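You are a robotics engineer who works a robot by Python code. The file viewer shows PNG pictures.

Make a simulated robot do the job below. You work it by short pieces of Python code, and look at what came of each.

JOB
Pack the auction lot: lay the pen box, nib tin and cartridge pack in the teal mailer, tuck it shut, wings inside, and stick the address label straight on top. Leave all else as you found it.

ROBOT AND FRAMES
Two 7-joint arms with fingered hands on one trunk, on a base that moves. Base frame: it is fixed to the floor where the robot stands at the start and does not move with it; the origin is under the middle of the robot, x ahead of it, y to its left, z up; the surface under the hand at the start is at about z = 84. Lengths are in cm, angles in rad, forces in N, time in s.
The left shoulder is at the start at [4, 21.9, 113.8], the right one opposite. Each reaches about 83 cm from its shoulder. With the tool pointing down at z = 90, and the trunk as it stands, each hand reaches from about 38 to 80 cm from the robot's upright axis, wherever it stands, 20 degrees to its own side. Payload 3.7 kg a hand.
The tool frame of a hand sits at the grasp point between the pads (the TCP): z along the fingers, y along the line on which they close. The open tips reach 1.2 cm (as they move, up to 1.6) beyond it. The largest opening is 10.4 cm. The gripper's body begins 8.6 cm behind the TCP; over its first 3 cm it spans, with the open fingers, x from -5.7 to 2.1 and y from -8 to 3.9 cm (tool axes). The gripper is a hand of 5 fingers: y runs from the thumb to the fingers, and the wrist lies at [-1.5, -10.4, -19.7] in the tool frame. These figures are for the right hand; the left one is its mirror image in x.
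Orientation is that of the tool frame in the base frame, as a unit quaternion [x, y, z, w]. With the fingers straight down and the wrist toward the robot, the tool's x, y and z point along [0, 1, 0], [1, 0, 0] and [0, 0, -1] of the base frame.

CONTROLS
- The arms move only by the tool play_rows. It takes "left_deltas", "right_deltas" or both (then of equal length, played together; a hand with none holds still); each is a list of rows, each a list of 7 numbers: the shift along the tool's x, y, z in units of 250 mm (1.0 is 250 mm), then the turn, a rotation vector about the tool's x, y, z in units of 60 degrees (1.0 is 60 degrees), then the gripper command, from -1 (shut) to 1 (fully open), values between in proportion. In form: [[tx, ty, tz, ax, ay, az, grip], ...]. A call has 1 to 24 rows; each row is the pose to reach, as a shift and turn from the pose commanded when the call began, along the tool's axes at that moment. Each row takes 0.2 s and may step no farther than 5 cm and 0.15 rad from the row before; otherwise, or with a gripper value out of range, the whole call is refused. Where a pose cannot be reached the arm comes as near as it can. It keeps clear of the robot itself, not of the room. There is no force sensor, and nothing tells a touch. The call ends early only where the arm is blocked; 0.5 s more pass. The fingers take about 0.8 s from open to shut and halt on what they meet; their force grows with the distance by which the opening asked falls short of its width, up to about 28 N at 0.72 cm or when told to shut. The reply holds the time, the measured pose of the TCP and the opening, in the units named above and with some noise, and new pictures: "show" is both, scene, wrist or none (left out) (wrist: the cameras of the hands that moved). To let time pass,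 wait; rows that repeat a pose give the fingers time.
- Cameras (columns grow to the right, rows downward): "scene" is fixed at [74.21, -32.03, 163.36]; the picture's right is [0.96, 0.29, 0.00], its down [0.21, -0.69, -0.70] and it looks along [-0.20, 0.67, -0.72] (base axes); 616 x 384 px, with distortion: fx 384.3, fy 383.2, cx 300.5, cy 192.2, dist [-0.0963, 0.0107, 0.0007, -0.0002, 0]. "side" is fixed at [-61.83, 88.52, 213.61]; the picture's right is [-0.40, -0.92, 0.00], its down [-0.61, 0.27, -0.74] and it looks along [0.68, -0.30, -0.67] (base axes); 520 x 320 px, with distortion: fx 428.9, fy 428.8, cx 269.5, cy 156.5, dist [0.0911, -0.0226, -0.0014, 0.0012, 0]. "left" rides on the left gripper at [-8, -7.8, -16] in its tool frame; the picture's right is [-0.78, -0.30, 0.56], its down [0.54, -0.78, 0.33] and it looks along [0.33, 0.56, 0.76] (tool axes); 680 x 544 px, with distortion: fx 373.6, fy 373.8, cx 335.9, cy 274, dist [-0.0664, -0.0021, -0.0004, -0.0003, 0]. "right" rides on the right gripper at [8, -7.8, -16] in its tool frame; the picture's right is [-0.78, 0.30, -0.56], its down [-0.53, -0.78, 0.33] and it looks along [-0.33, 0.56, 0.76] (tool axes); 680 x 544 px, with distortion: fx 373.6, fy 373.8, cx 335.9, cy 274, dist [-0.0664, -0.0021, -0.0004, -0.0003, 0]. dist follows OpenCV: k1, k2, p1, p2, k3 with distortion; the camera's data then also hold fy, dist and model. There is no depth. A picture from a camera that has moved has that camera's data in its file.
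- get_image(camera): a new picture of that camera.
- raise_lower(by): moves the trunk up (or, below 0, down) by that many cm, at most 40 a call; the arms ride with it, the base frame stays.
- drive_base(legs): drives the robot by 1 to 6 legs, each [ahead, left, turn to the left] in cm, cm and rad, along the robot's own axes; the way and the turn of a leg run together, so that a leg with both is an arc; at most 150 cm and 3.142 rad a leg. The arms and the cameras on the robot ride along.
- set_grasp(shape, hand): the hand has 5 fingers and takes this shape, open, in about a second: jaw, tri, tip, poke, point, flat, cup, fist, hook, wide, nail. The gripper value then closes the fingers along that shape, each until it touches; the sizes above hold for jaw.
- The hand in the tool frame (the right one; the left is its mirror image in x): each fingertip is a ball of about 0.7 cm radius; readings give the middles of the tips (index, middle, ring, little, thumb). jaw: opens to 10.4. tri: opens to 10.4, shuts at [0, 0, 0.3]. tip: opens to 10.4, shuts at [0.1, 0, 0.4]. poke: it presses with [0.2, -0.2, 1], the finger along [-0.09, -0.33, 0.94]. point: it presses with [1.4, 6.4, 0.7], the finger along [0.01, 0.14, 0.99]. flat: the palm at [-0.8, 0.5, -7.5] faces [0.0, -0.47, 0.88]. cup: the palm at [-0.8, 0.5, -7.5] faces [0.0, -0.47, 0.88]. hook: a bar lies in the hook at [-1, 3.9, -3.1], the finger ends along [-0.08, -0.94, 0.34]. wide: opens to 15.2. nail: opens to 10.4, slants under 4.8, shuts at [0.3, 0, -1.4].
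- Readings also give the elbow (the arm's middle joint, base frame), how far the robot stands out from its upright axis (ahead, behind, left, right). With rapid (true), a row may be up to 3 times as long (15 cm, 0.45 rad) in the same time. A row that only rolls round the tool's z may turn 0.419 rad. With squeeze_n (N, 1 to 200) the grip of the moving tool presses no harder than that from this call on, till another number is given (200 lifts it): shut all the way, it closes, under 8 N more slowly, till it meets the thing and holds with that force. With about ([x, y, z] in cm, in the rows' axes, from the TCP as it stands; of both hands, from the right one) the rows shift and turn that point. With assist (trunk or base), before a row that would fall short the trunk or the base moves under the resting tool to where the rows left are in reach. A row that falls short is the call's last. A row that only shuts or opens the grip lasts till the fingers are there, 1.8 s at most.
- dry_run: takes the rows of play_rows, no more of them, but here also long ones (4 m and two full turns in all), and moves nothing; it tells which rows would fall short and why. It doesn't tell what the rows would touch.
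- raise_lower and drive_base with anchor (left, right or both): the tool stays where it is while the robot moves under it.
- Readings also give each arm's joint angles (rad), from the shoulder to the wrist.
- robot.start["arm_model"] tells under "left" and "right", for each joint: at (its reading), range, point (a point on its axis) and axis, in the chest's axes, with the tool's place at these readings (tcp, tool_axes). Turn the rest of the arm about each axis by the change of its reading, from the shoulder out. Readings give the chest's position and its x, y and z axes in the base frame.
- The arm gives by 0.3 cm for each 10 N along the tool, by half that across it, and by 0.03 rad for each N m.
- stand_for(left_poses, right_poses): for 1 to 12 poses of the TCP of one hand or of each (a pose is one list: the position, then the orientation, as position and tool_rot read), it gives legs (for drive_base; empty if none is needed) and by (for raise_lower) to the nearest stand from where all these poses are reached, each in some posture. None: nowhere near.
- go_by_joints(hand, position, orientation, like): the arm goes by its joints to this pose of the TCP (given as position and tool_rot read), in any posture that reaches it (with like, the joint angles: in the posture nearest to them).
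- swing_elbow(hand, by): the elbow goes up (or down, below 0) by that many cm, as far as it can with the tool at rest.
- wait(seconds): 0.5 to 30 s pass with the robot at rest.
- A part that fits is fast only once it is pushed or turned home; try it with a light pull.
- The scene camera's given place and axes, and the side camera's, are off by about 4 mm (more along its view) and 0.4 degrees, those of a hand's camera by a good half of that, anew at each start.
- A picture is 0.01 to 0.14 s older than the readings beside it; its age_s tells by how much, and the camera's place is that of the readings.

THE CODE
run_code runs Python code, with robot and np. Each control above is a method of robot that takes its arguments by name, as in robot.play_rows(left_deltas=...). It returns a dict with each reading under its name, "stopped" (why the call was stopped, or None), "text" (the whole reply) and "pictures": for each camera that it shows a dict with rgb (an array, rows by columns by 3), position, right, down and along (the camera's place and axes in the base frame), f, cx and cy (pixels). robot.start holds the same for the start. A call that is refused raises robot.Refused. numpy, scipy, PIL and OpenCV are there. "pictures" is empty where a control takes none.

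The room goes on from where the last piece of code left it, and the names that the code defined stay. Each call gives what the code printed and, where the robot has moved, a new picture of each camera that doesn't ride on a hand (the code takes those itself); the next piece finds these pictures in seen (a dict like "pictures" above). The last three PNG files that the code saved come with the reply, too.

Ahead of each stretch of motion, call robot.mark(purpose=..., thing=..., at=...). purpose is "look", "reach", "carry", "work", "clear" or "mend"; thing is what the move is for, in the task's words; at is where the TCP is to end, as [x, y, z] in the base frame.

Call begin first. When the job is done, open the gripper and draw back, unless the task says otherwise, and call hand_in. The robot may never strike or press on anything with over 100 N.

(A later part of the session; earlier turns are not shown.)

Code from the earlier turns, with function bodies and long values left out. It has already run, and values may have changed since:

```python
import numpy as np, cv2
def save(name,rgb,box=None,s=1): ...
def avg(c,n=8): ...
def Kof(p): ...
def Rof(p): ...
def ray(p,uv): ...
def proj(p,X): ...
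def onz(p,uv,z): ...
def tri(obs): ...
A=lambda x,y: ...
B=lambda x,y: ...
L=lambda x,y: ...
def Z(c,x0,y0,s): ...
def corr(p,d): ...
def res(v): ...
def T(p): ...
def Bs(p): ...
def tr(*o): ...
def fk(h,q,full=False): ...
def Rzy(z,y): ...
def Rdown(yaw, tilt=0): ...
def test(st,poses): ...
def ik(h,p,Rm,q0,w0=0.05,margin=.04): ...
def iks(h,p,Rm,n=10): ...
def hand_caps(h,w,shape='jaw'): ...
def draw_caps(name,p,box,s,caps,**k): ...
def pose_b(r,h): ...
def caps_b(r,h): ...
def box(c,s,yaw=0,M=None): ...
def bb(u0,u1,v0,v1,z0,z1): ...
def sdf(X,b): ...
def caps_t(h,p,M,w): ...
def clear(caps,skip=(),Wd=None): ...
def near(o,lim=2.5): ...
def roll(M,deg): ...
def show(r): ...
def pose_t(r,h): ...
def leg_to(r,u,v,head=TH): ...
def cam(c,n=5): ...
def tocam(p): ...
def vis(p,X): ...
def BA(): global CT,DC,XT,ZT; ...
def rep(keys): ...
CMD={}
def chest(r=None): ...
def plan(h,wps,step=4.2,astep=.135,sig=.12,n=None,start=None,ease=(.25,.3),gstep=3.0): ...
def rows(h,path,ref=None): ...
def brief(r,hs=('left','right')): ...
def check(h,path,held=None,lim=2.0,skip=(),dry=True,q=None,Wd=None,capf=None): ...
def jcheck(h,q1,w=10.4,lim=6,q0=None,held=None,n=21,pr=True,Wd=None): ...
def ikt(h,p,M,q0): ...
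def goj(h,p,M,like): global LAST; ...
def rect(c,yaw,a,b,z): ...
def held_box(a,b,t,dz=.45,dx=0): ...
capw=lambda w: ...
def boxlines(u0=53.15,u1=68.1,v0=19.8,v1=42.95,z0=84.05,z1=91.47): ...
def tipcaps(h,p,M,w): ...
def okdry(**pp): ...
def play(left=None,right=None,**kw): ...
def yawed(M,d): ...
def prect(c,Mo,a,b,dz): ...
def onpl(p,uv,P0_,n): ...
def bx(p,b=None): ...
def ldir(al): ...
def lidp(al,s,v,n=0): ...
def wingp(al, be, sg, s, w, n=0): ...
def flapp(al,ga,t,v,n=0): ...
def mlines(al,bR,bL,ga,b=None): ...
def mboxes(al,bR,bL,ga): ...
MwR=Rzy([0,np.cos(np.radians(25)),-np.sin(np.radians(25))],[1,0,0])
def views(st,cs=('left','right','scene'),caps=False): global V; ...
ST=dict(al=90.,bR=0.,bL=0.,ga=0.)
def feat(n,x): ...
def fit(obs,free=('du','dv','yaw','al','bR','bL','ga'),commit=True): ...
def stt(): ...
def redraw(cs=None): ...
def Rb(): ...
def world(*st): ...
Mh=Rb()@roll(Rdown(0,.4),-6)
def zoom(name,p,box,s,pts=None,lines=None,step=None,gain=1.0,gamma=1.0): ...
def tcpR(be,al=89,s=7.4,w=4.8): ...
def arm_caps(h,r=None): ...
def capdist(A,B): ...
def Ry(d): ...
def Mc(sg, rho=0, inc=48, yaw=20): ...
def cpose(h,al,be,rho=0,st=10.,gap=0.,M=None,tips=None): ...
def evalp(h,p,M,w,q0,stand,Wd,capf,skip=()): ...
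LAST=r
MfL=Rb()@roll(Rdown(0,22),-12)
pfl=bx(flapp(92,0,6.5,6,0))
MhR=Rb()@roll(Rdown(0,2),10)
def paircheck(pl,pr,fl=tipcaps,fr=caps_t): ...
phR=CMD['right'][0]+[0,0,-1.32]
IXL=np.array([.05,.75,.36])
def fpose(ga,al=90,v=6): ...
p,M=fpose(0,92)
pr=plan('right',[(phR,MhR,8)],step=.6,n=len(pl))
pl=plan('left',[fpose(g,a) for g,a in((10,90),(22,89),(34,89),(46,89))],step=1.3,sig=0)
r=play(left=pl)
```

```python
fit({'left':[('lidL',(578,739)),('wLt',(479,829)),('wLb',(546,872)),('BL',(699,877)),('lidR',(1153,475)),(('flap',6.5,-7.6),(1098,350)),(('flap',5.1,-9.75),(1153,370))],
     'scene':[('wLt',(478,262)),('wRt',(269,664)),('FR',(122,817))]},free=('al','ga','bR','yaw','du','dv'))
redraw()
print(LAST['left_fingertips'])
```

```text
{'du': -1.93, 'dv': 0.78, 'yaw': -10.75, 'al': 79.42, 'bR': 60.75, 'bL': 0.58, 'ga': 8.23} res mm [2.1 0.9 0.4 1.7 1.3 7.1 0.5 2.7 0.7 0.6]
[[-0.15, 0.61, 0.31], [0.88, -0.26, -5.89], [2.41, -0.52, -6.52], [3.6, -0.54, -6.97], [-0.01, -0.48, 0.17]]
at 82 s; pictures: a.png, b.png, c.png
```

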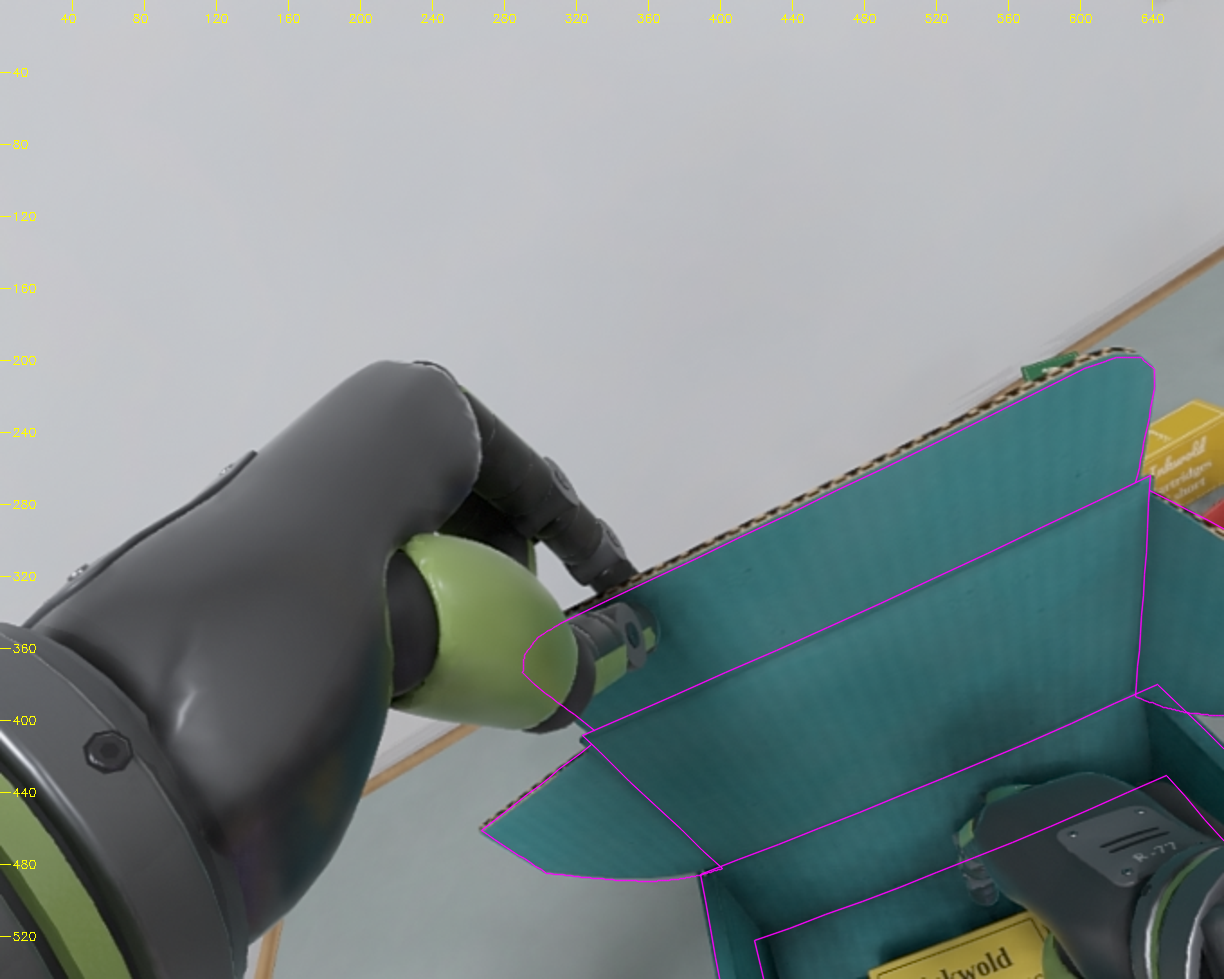

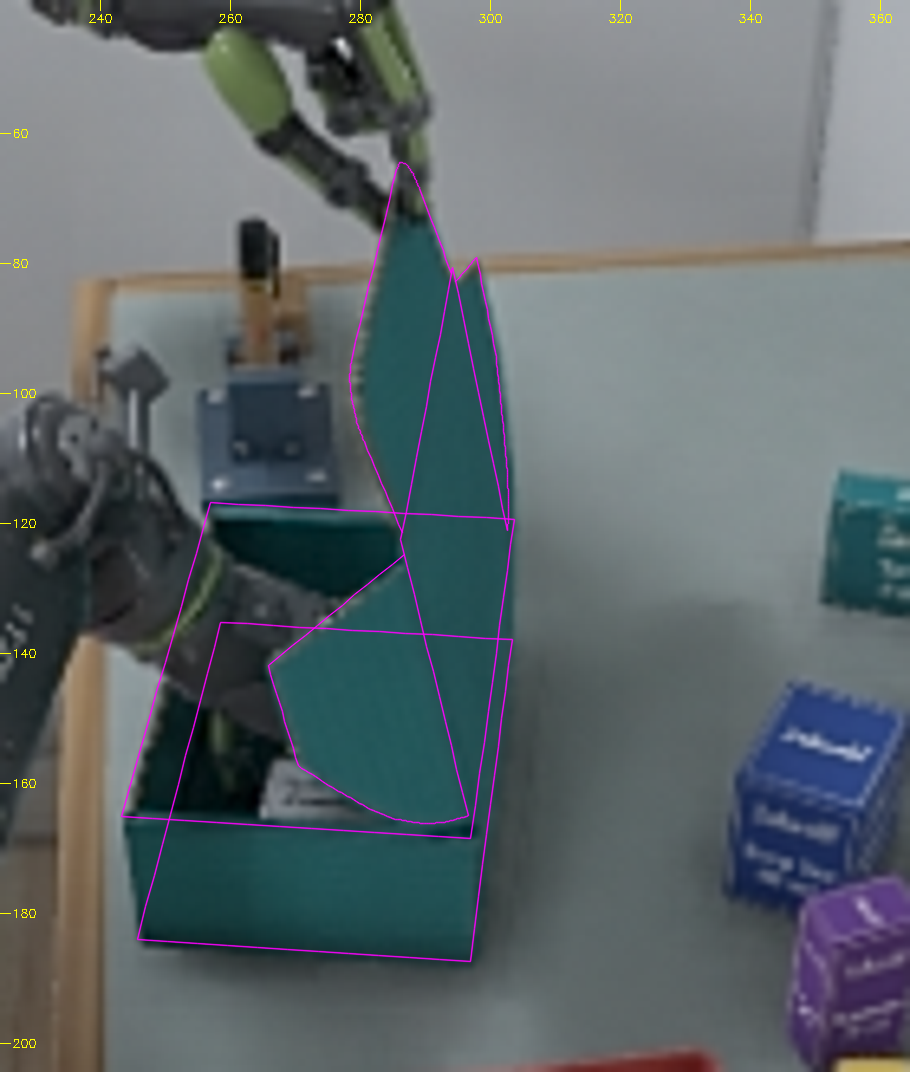

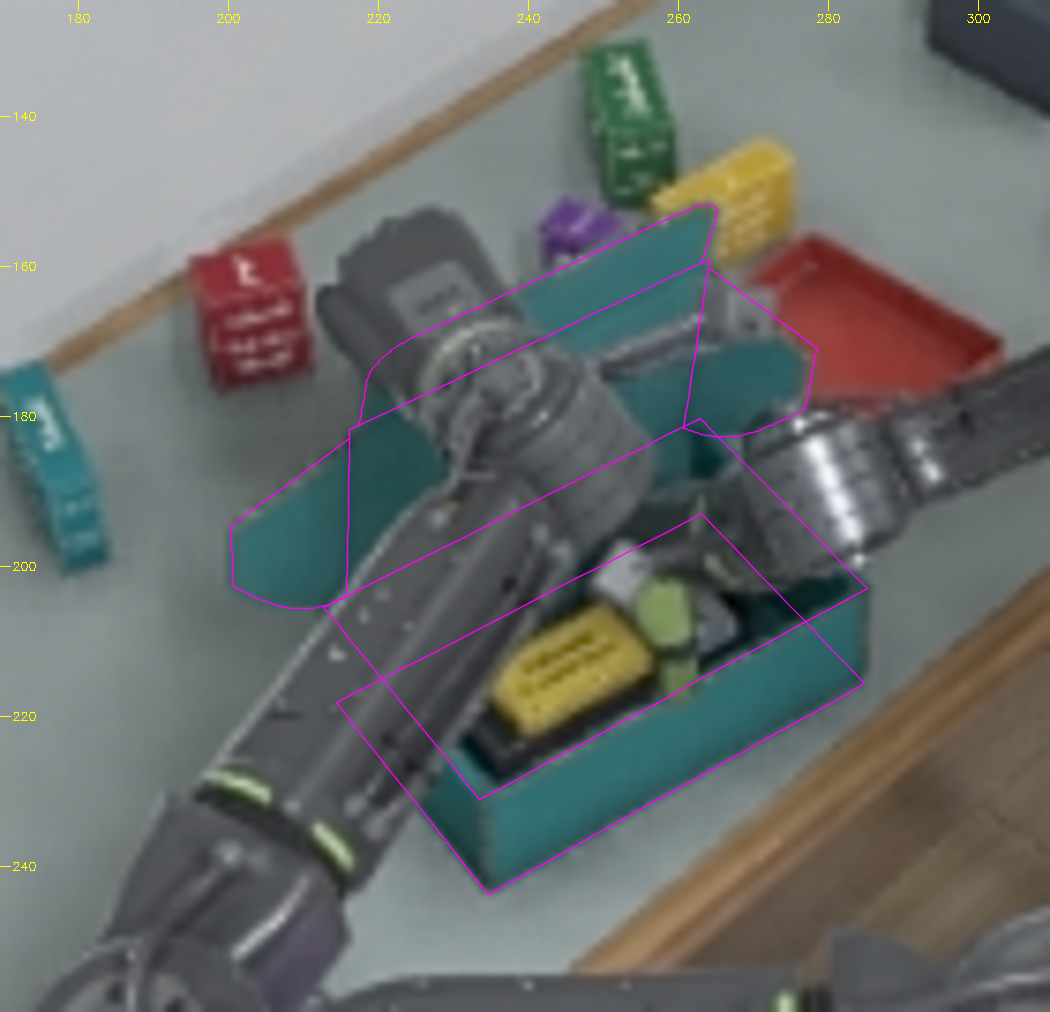

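```python
def fpose2(ga,al,tl,ti,v=6,n=.6):
    M=Rb()@roll(Rdown(0,tl),-12);return bx(flapp(al,ga,ti,v,n))-M@np.array([-.1,.6,.3]),M
Rc_=caps_t('right',*pose_t(LAST,'right'),8)+arm_caps('right')
for g,a,t in((46,88,44),(55,88,58),(75,88,55),(108,90,45),(108,90,35)):
    p,M=fpose2(g,a,t,5.4);print(g,t,p,capdist(tipcaps('left',p,M,.3),Rc_))
print(CMD['left'][0])
pl=plan('left',[fpose2(42,87,44,5.4),fpose2(54,87,58,5.35)],step=1.0,astep=.09,sig=0)
check('left',pl,lim=1,Wd=world(),capf=tipcaps,dry=False)
r=play(left=pl)
views((87,62,0,54),cs=('left','scene'))
```

```text
46 44 [ 62.31  37.74 109.88] (7.1, 'th', 'cam')
55 58 [ 61.8   37.84 109.12] (4.8, 'wrist', 'cam')
75 55 [ 60.88  38.01 107.51] (3.6, 'th', 'cam')
108 45 [ 61.13  37.97 104.72] (2.7, 'th', 'cam')
108 35 [ 61.1   37.97 104.83] (3.7, 'th', 'cam')
[ 62.2   37.72 110.51]
left 8 rows; ik err 0.0 q end [ 1.04  0.83 -1.32  2.21 -0.43 -0.95  1.65] elbow [ 32.09  75.16 108.54] 
   near {'flap': (-0.8, 'f0', 1)}
t 84.3 stopped: None
left [ 61.51  37.97 110.12] err [-0.09  0.09  1.04] rot err [-0.36 -1.08 -0.44] w 0.32 elbow [ 32.36  75.61 109.04] q [1.072, 0.827, -1.328, 2.213, -0.426, -0.955, 1.655]
   tips [[62.34, 37.57, 110.93], [57.08, 40.97, 112.75], [57.02, 42.65, 112.68], [57.09, 44.02, 112.8], [61.42, 37.86, 110.14]]
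at 84 s; pictures: scene, side, a.png, b.png
```

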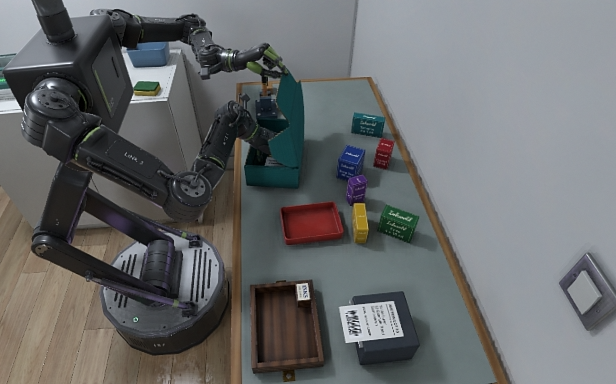

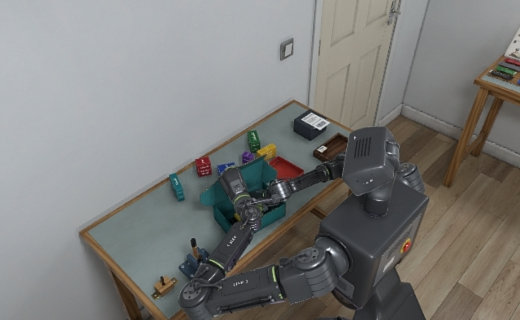

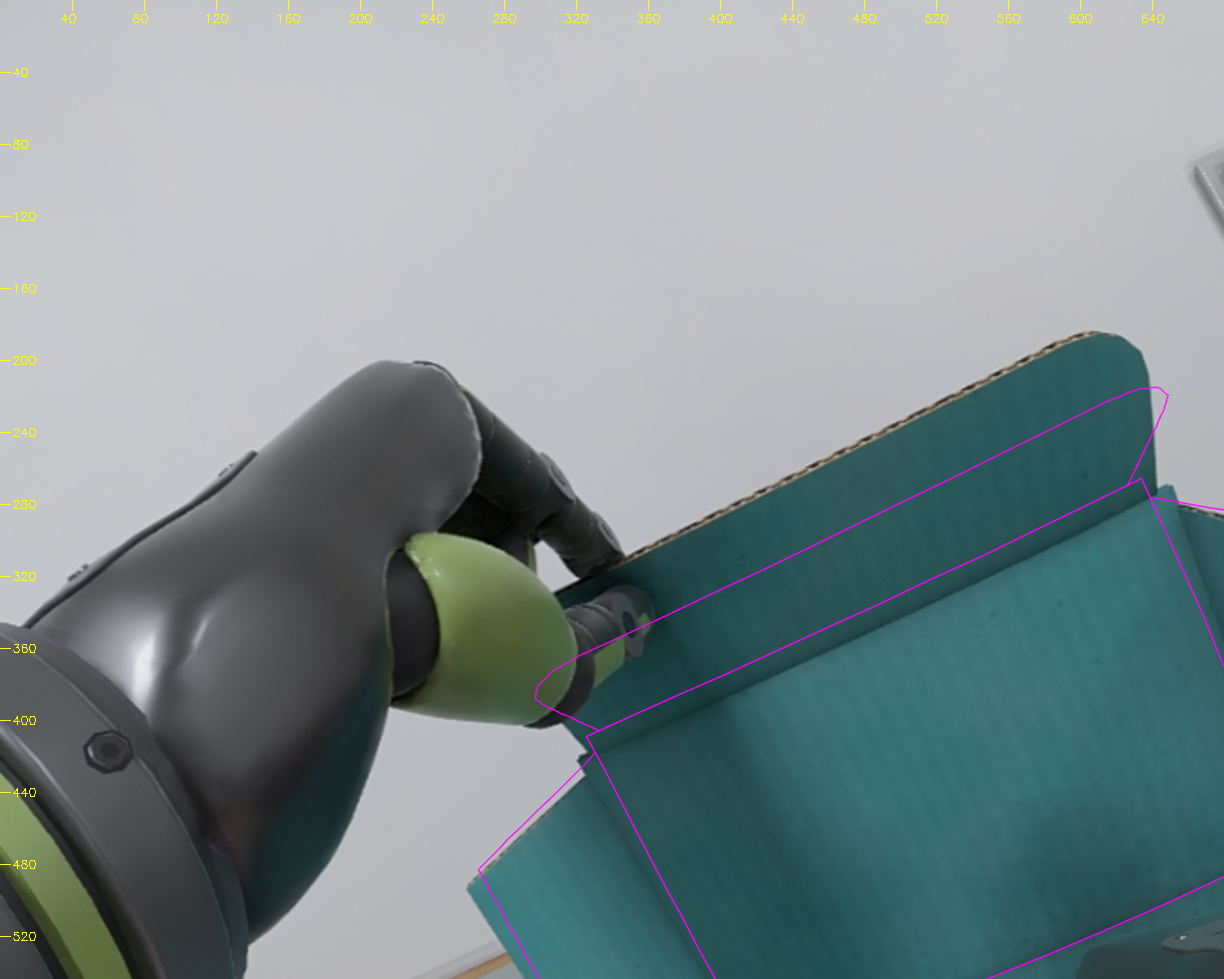

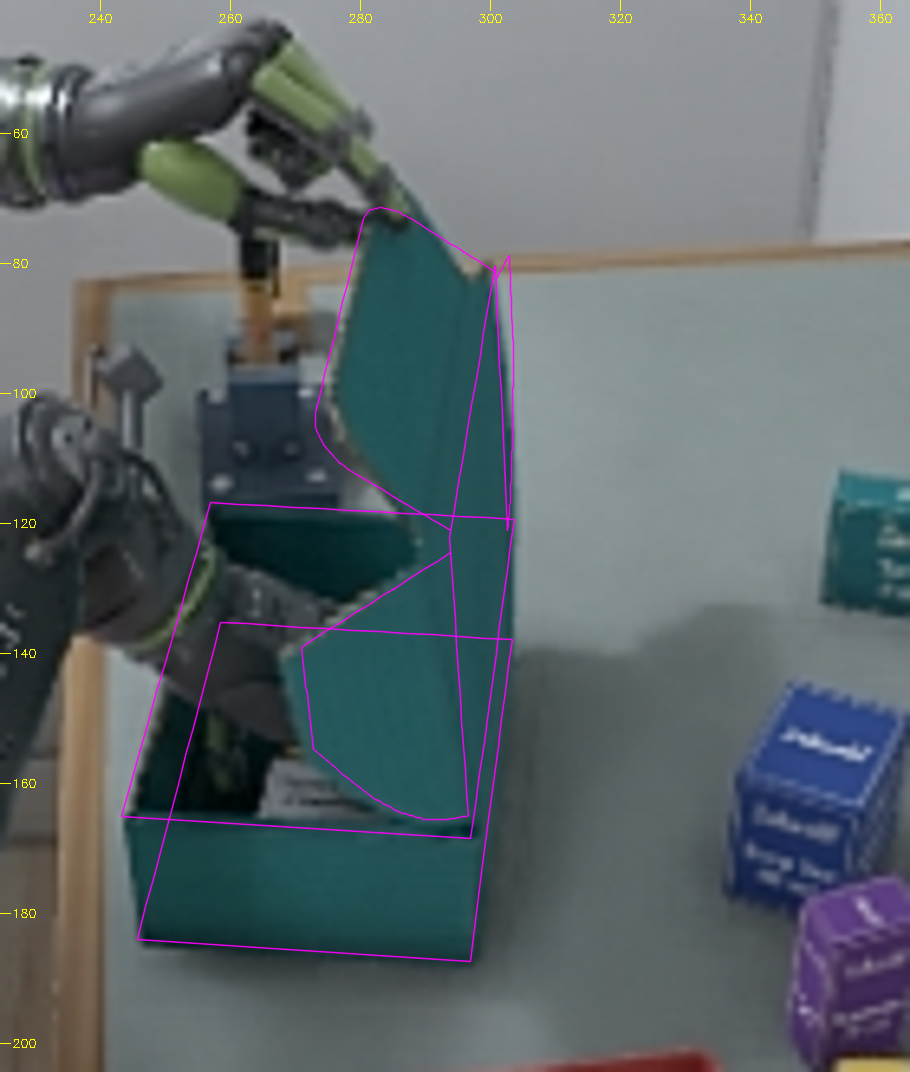

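```python
x=fit({'left':[('lidL',(577,760)),('wLt',(467,887)),('lidR',(1173,485)),(('flap',6.5,-7.6),(1088,333)),(('flap',5.1,-9.75),(1143,354)),(('flap',0,-9.85),(1157,497))],
     'scene':[('FR',(122,817))]},free=('al','ga'))
def inflap(P):
    q=(np.array(P)-bx(flapp(ST['al'],ST['ga'],0,0)));o=bx(flapp(ST['al'],ST['ga'],0,0))
    return np.array([q@(bx(flapp(ST['al'],ST['ga'],*d))-o) for d in((1,0,0),(0,1,0),(0,0,1))])
def tips(h): p,M=pose_t(LAST,h);return p+np.array(LAST[h+'_fingertips'])@M.T
print('index',inflap(tips('left')[0]),'thumb',inflap(tips('left')[4]))
pl=plan('left',[fpose2(g,a,t,5.3) for g,a,t in((66,88,58),(78,89,57),(90,90,54))],step=1.0,astep=.09,sig=0)
r=play(left=pl)
views((88,62,0,75),cs=('left','scene'))
```

```text
{'du': -1.93, 'dv': 0.78, 'yaw': -10.75, 'al': 80.82, 'bR': 60.75, 'bL': 0.58, 'ga': 25.07} res mm [1.5 1.7 0.9 6.6 2.1 2.7 0.6]
index [5.53 6.   0.88] thumb [ 5.41  6.11 -0.36]
t 85.7 stopped: None
left [ 61.23  37.87 106.83] err [ 0.03 -0.09  0.51] rot err [-0.67 -1.52 -0.55] w 0.26 elbow [ 31.86  75.67 108.42] q [1.025, 0.831, -1.34, 2.199, -0.424, -0.942, 1.658]
   tips [[61.68, 37.58, 107.21], [56.98, 40.86, 109.75], [56.91, 42.53, 109.7], [57.0, 43.9, 109.83], [61.01, 37.82, 106.11]]
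at 86 s; pictures: scene, side, a.png, b.png
```

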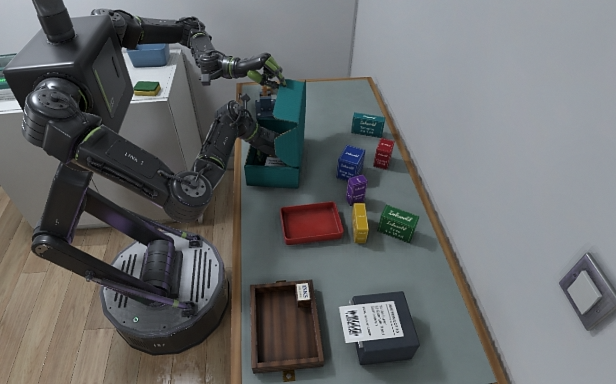

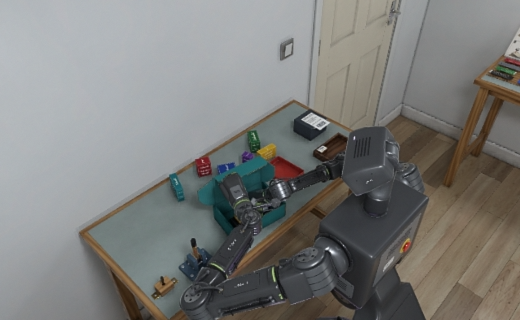

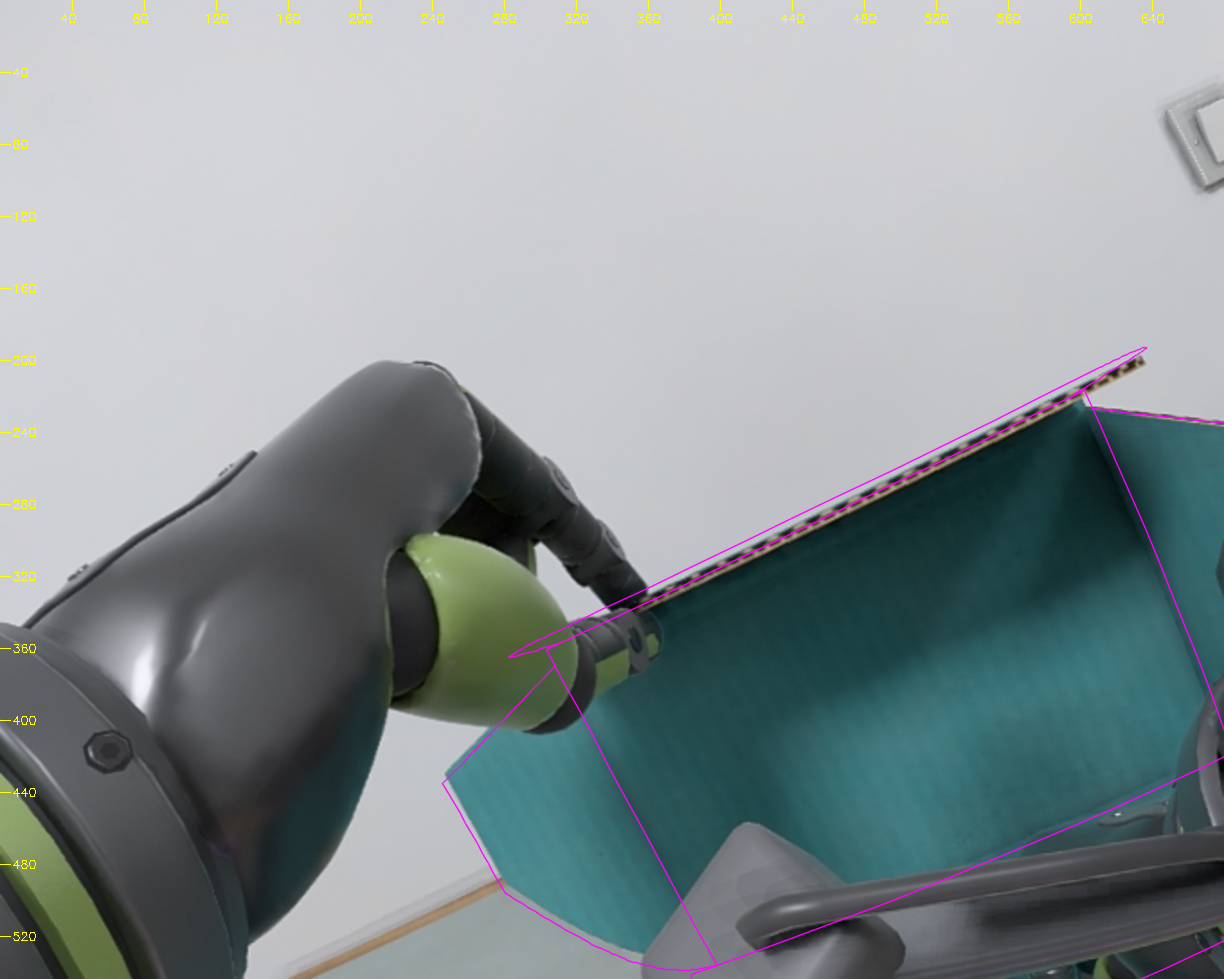

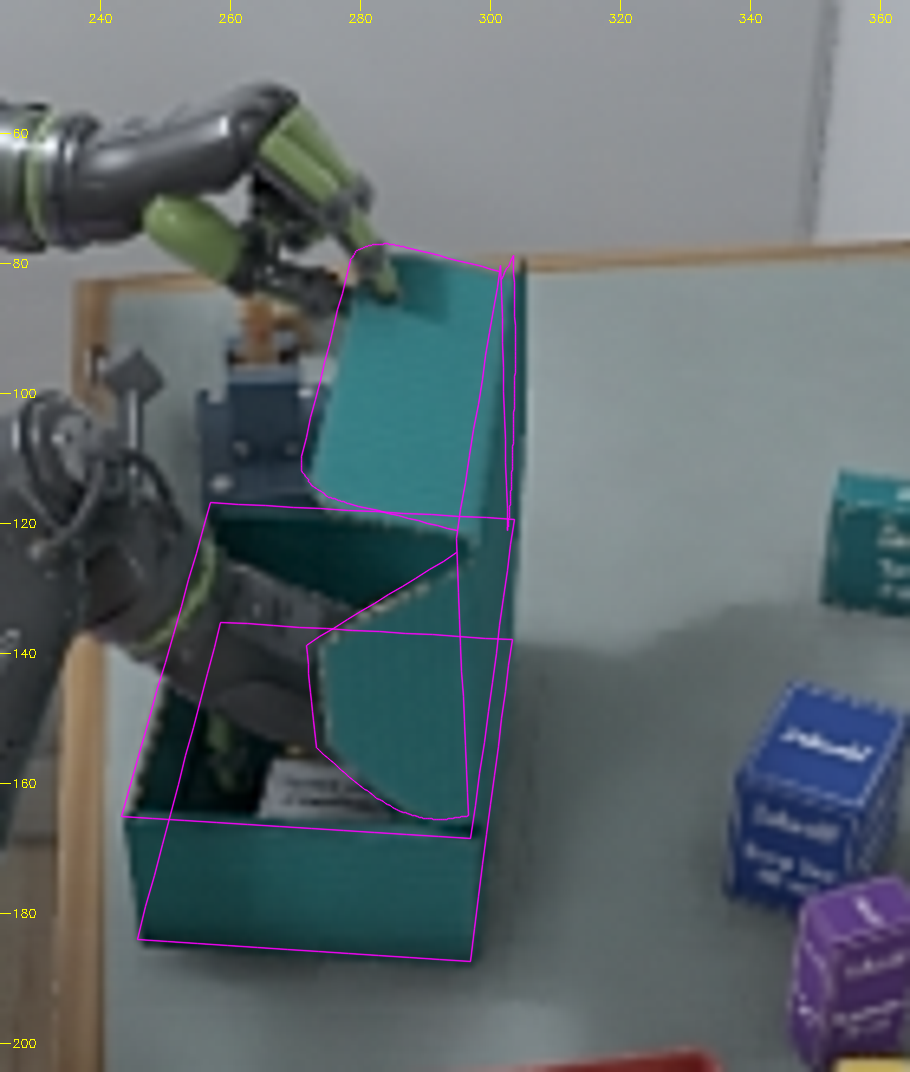

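```python
pl=plan('left',[fpose2(g,a,t,5.4) for g,a,t in((100,90,52),(111,90,50))],step=1.0,astep=.09,sig=0)
print(capdist(tipcaps('left',*pl[-1][:2],.3),Rc_))
r=play(left=pl)
V1={c:cam(c,3) for c in('left','scene')};T1=tips('left')
robot.mark(purpose='clear',thing='tuck flap of the mailer',at=Bs(bx([62,42,114])).tolist())
pl=plan('left',[fpose2(g,a,t,5.5)+(0,) for g,a,t in((90,90,50),(70,91,48))],step=1.8,sig=0)
r=play(left=pl)
pl=plan('left',[fpose2(58,91,46,6.0)+(2.5,),fpose2(45,91,44,8.0)+(3.9,)],step=1.8,sig=0,gstep=1.6)
r=play(left=pl)
views((91,64,0,50),cs=('left','scene'))
zoom('c.png',V1['scene'],(225,40,365,205),6.5,gamma=.75,lines=mlines(91,64,0,103))
```

```text
(2.1, 'th', 'cam')
t 86.9 stopped: None
left [ 61.03  37.92 105.67] err [-0.18 -0.02  1.28] rot err [-0.64 -2.74 -0.39] w 0.18 elbow [ 32.03  75.16 108.13] q [1.023, 0.826, -1.346, 2.192, -0.374, -0.948, 1.635]
   tips [[61.77, 37.57, 106.09], [56.92, 40.87, 108.83], [56.85, 42.54, 108.8], [56.94, 43.91, 108.95], [60.75, 38.01, 104.61]]
t 88.4 stopped: None
left [ 62.06  37.86 108.36] err [0.28 0.02 0.04] rot err [-0.31 -0.69 -0.31] w 0.19 elbow [ 33.51  75.31 111.06] q [1.175, 0.82, -1.346, 2.204, -0.113, -0.988, 1.548]
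   tips [[62.65, 37.47, 108.69], [58.18, 40.76, 111.84], [58.1, 42.43, 111.83], [58.2, 43.8, 111.99], [61.85, 37.84, 107.9]]
t 90.0 stopped: None
left [ 61.74  38.14 111.89] err [ 0.18  0.25 -0.11] rot err [-0.06 -0.36 -0.26] w 3.98 elbow [ 34.28  75.38 114.33] q [1.326, 0.827, -1.33, 2.222, 0.152, -1.038, 1.464]
   tips [[63.91, 37.69, 113.55], [58.72, 40.51, 114.8], [58.42, 42.45, 114.99], [58.44, 43.79, 115.15], [60.07, 38.38, 109.77]]
at 90 s; pictures: scene, side, a.png, b.png, c.png
```

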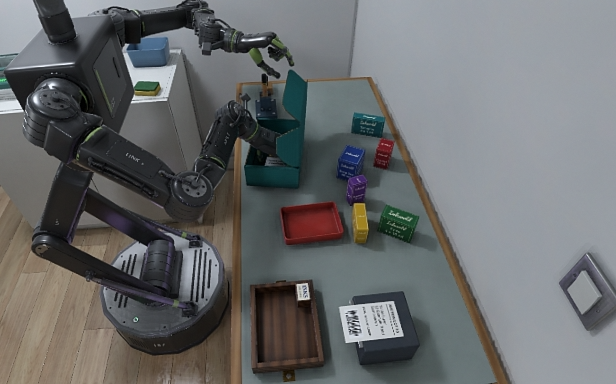

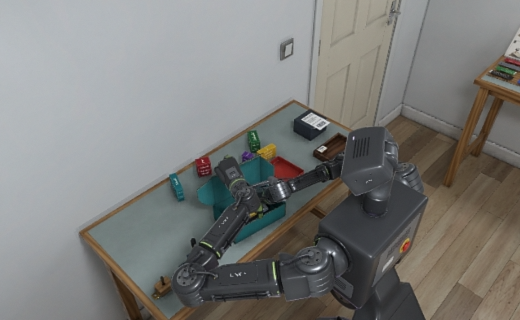

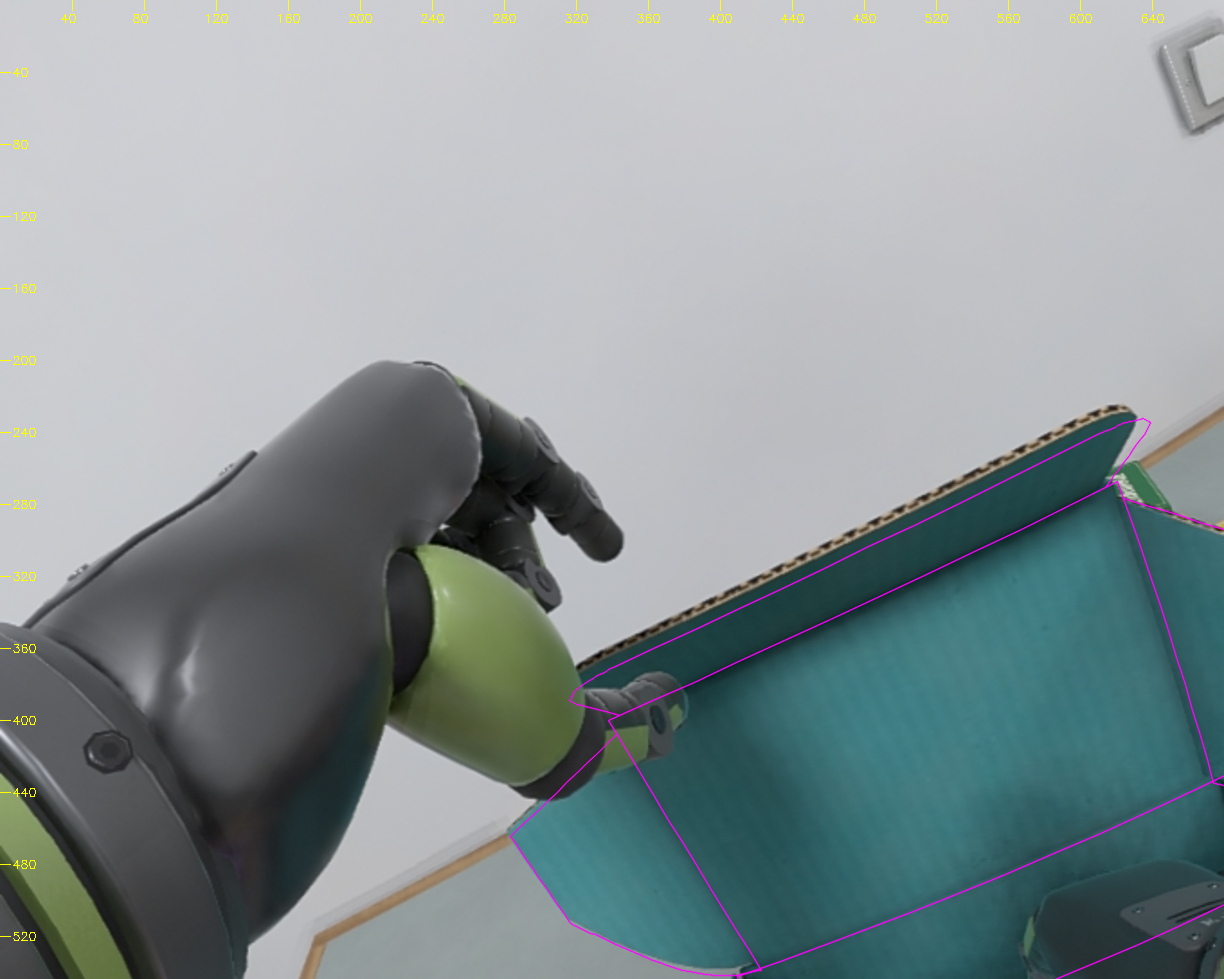

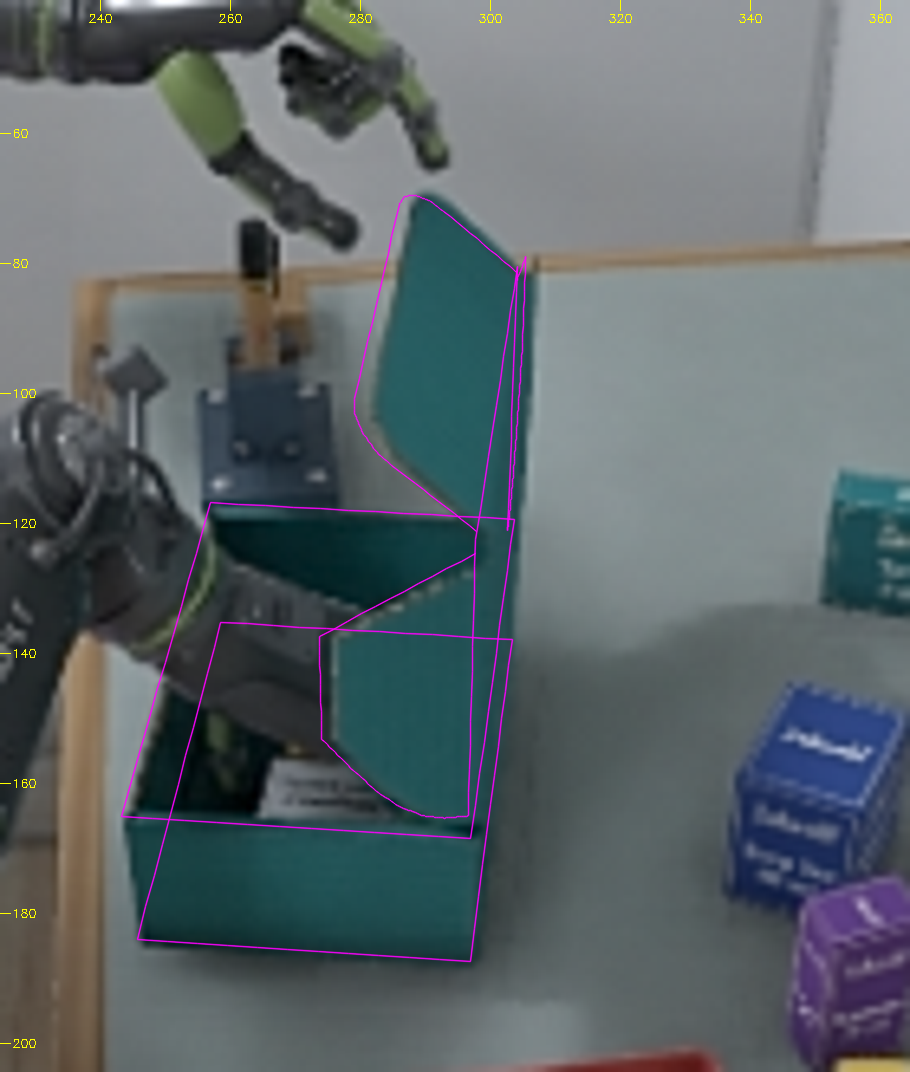

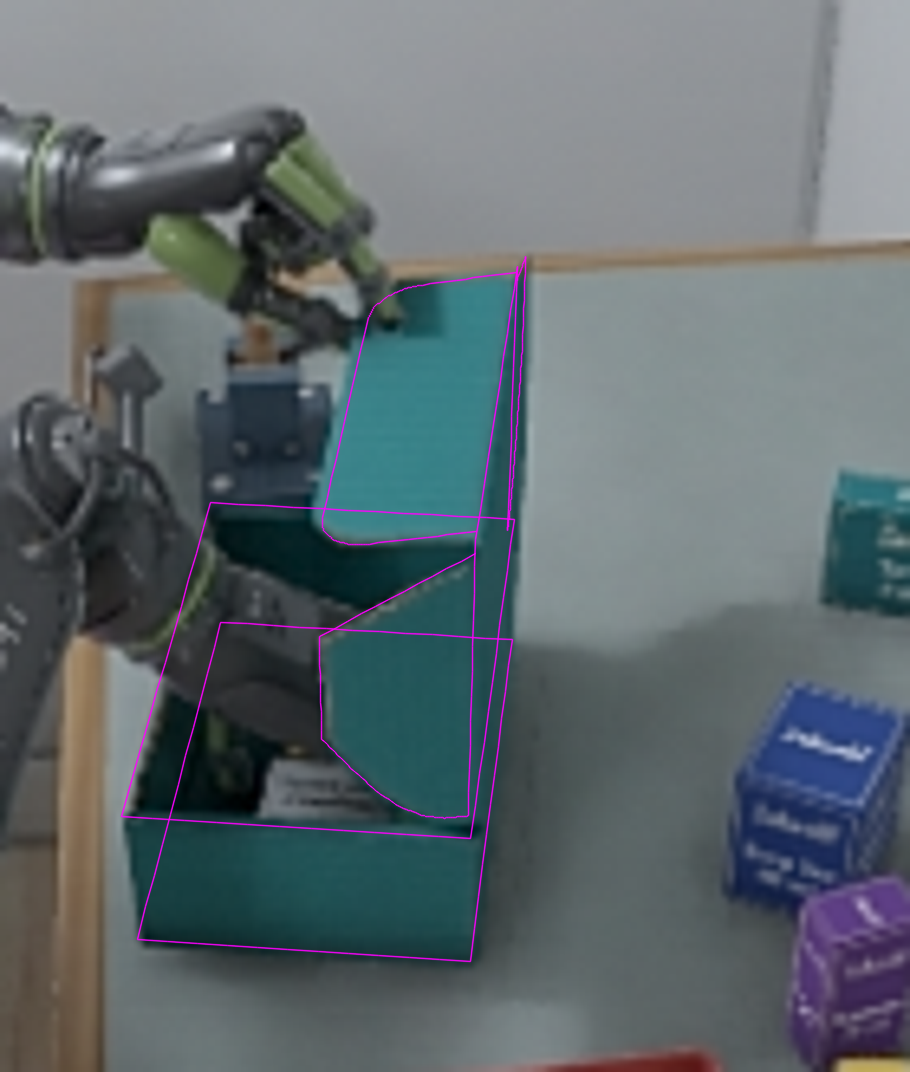

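```python
x=fit({'left':[('wLt',(509,829)),('lidR',(1119,481)),('wLb',(571,924)),(('flap',6.5,-7.6),(1100,408)),(('flap',5.1,-9.75),(1136,418))],
     'scene':[('FR',(124,818)),('wRt',(331,631)),('lidR',(481,529))]},free=('al','ga','bR','du'))
wF=5.2;MF=Mc(1,0,inc=42,yaw=6);THL=np.array([0,-wF/2-.72,.28])
def tcpL(be,al,s=7.3,w=4.7,n=.85,M=None): M=MF if M is None else M;return bx(wingp(al,be,1,s,w,n))-M@THL
sdn=chest()[0];q=np.array(LAST['left_joint angles'])
p0=tcpL(0,92.5,n=2.0)
pl=plan('left',[(bx([60,47,112]),Rb()@roll(Rdown(-5,25),-30),4.5),(bx([68,53,107]),MF,wF),(p0+Rb()@[0,3,2.5],MF,wF),(p0,MF,wF)],sig=.8)
q=check('left',pl,lim=2.5,Wd=world(),capf=tipcaps)
for be,al in((0,92),(20,82),(45,80),(70,83),(90,87),(110,90),(126,92)):
    q,cp=evalp('left',tcpL(be,al),MF,wF,q,sdn,world(al,64,be,43),tipcaps);print(capdist(cp,Rc_))
```

```text
{'du': -1.83, 'dv': 0.78, 'yaw': -10.75, 'al': 91.48, 'bR': 65.62, 'bL': 0.58, 'ga': 47.47} res mm [2.4 2.7 1.4 7.9 1.5 1.  3.5 3.7]
left 13 rows; ik err 0.0 q end [ 1.3   0.51 -1.22  0.78  2.14 -0.96 -0.08] elbow [ 39.81  67.08 112.48] 
   near {'wingL': (0.7, 'th', 10), 'wingL2': (1.6, 'th', 12), 'flap': (2.1, 'f0', 1)}
   dry: every row is in reach
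   left [73.05 44.63 99.1 ] e 0.0 [ 1.28  0.58 -1.23  0.89  2.13 -0.92 -0.03] elb [ 38.9   68.83 112.3 ] {'wingL': (-0.1, 'th'), 'wingL2': (0.6, 'th')}
(15.9, 'th', 'palm')
   left [70.18 45.18 98.95] e 0.0 [ 1.24  0.69 -1.25  1.1   2.11 -0.86  0.05] elb [ 36.71  71.96 112.03] {'wingL': (-0.0, 'th'), 'wingL2': (0.6, 'th')}
(15.1, 'th', 'palm')
   left [67.94 44.81 98.55] e 0.0 [ 1.22  0.76 -1.27  1.24  2.08 -0.8   0.12] elb [ 35.23  73.69 111.91] {'wingL': (-0.0, 'th'), 'wingL2': (0.6, 'th')}
(13.2, 'th', 'cam')
   left [66.64 43.51 98.58] e 0.0 [ 1.22  0.79 -1.29  1.33  2.05 -0.75  0.19] elb [ 34.75  74.26 112.05] {'wingL': (-0.0, 'th'), 'wingL2': (0.6, 'th')}
(11.5, 'th', 'cam')
   left [66.26 42.   98.88] e 0.0 [ 1.24  0.78 -1.32  1.37  2.01 -0.71  0.24] elb [ 35.04  74.04 112.29] {'wingL': (-0.0, 'th'), 'wingL2': (0.6, 'th'), 'lid': (1.0, 'f0')}
(10.4, 'th', 'cam')
   left [66.31 40.3  99.14] e 0.0 [ 1.26  0.75 -1.34  1.38  1.98 -0.69  0.3 ] elb [ 35.68  73.39 112.49] {'wingL': (-0.0, 'th'), 'wingL2': (0.6, 'th'), 'lid': (0.9, 'f0')}
(9.5, 'th', 'palm')
   left [66.72 38.93 99.28] e 0.0 [ 1.27  0.72 -1.35  1.37  1.96 -0.68  0.32] elb [ 36.42  72.54 112.6 ] {'wingL': (-0.0, 'th'), 'wingL2': (0.5, 'c0'), 'lid': (0.6, 'c0')}
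(8.5, 'th', 'palm')
at 90 s; pictures: scene, side
```

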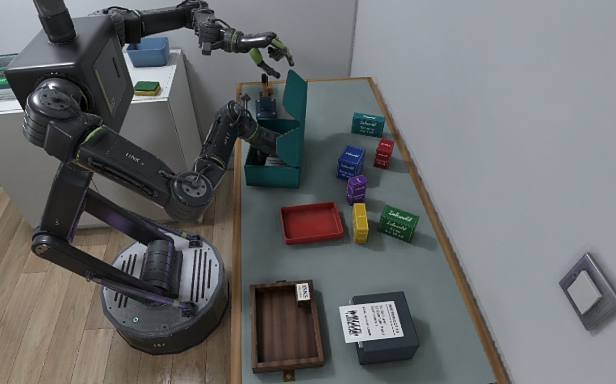

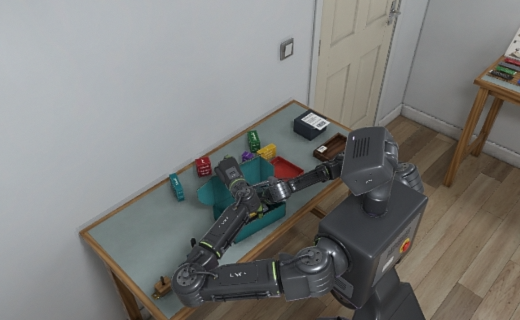

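```python
robot.mark(purpose='reach',thing='left wing of the mailer',at=Bs(p0).tolist())
r=play(left=pl,squeeze_n=200)
robot.mark(purpose='work',thing='left wing of the mailer',at=Bs(tcpL(126,92)).tolist())
pl=plan('left',[(tcpL(b,a),MF,wF) for b,a in((0,92),(10,86),(22,81),(36,80),(50,80),(64,82),(78,84))],step=1.4,sig=0)
r=play(left=pl)
views((80,65,72,45),cs=('left','scene','side'))
```

```text
t 93.1 stopped: None
left [74.59 44.59 99.11] err [0.35 0.19 0.07] rot err [-0.09 -0.42 -0.53] w 5.11 elbow [ 40.    67.21 113.4 ] q [1.339, 0.515, -1.326, 0.77, 2.244, -0.935, -0.119]
   tips [[77.68, 43.32, 98.87], [75.41, 48.62, 101.61], [75.61, 50.36, 101.02], [75.77, 51.52, 100.58], [71.43, 45.41, 98.91]]
t 95.4 stopped: None
left [66.78 43.35 98.51] err [ 0.43  0.39 -0.13] rot err [ 0.   -0.61 -0.46] w 5.33 elbow [ 35.11  74.64 113.51] q [1.319, 0.792, -1.442, 1.346, 2.159, -0.682, 0.14]
   tips [[69.88, 42.08, 98.28], [67.59, 47.37, 101.02], [67.79, 49.11, 100.43], [67.95, 50.27, 99.99], [63.32, 44.27, 98.25]]
at 96 s; pictures: scene, side, a.png, b.png, c.png
```

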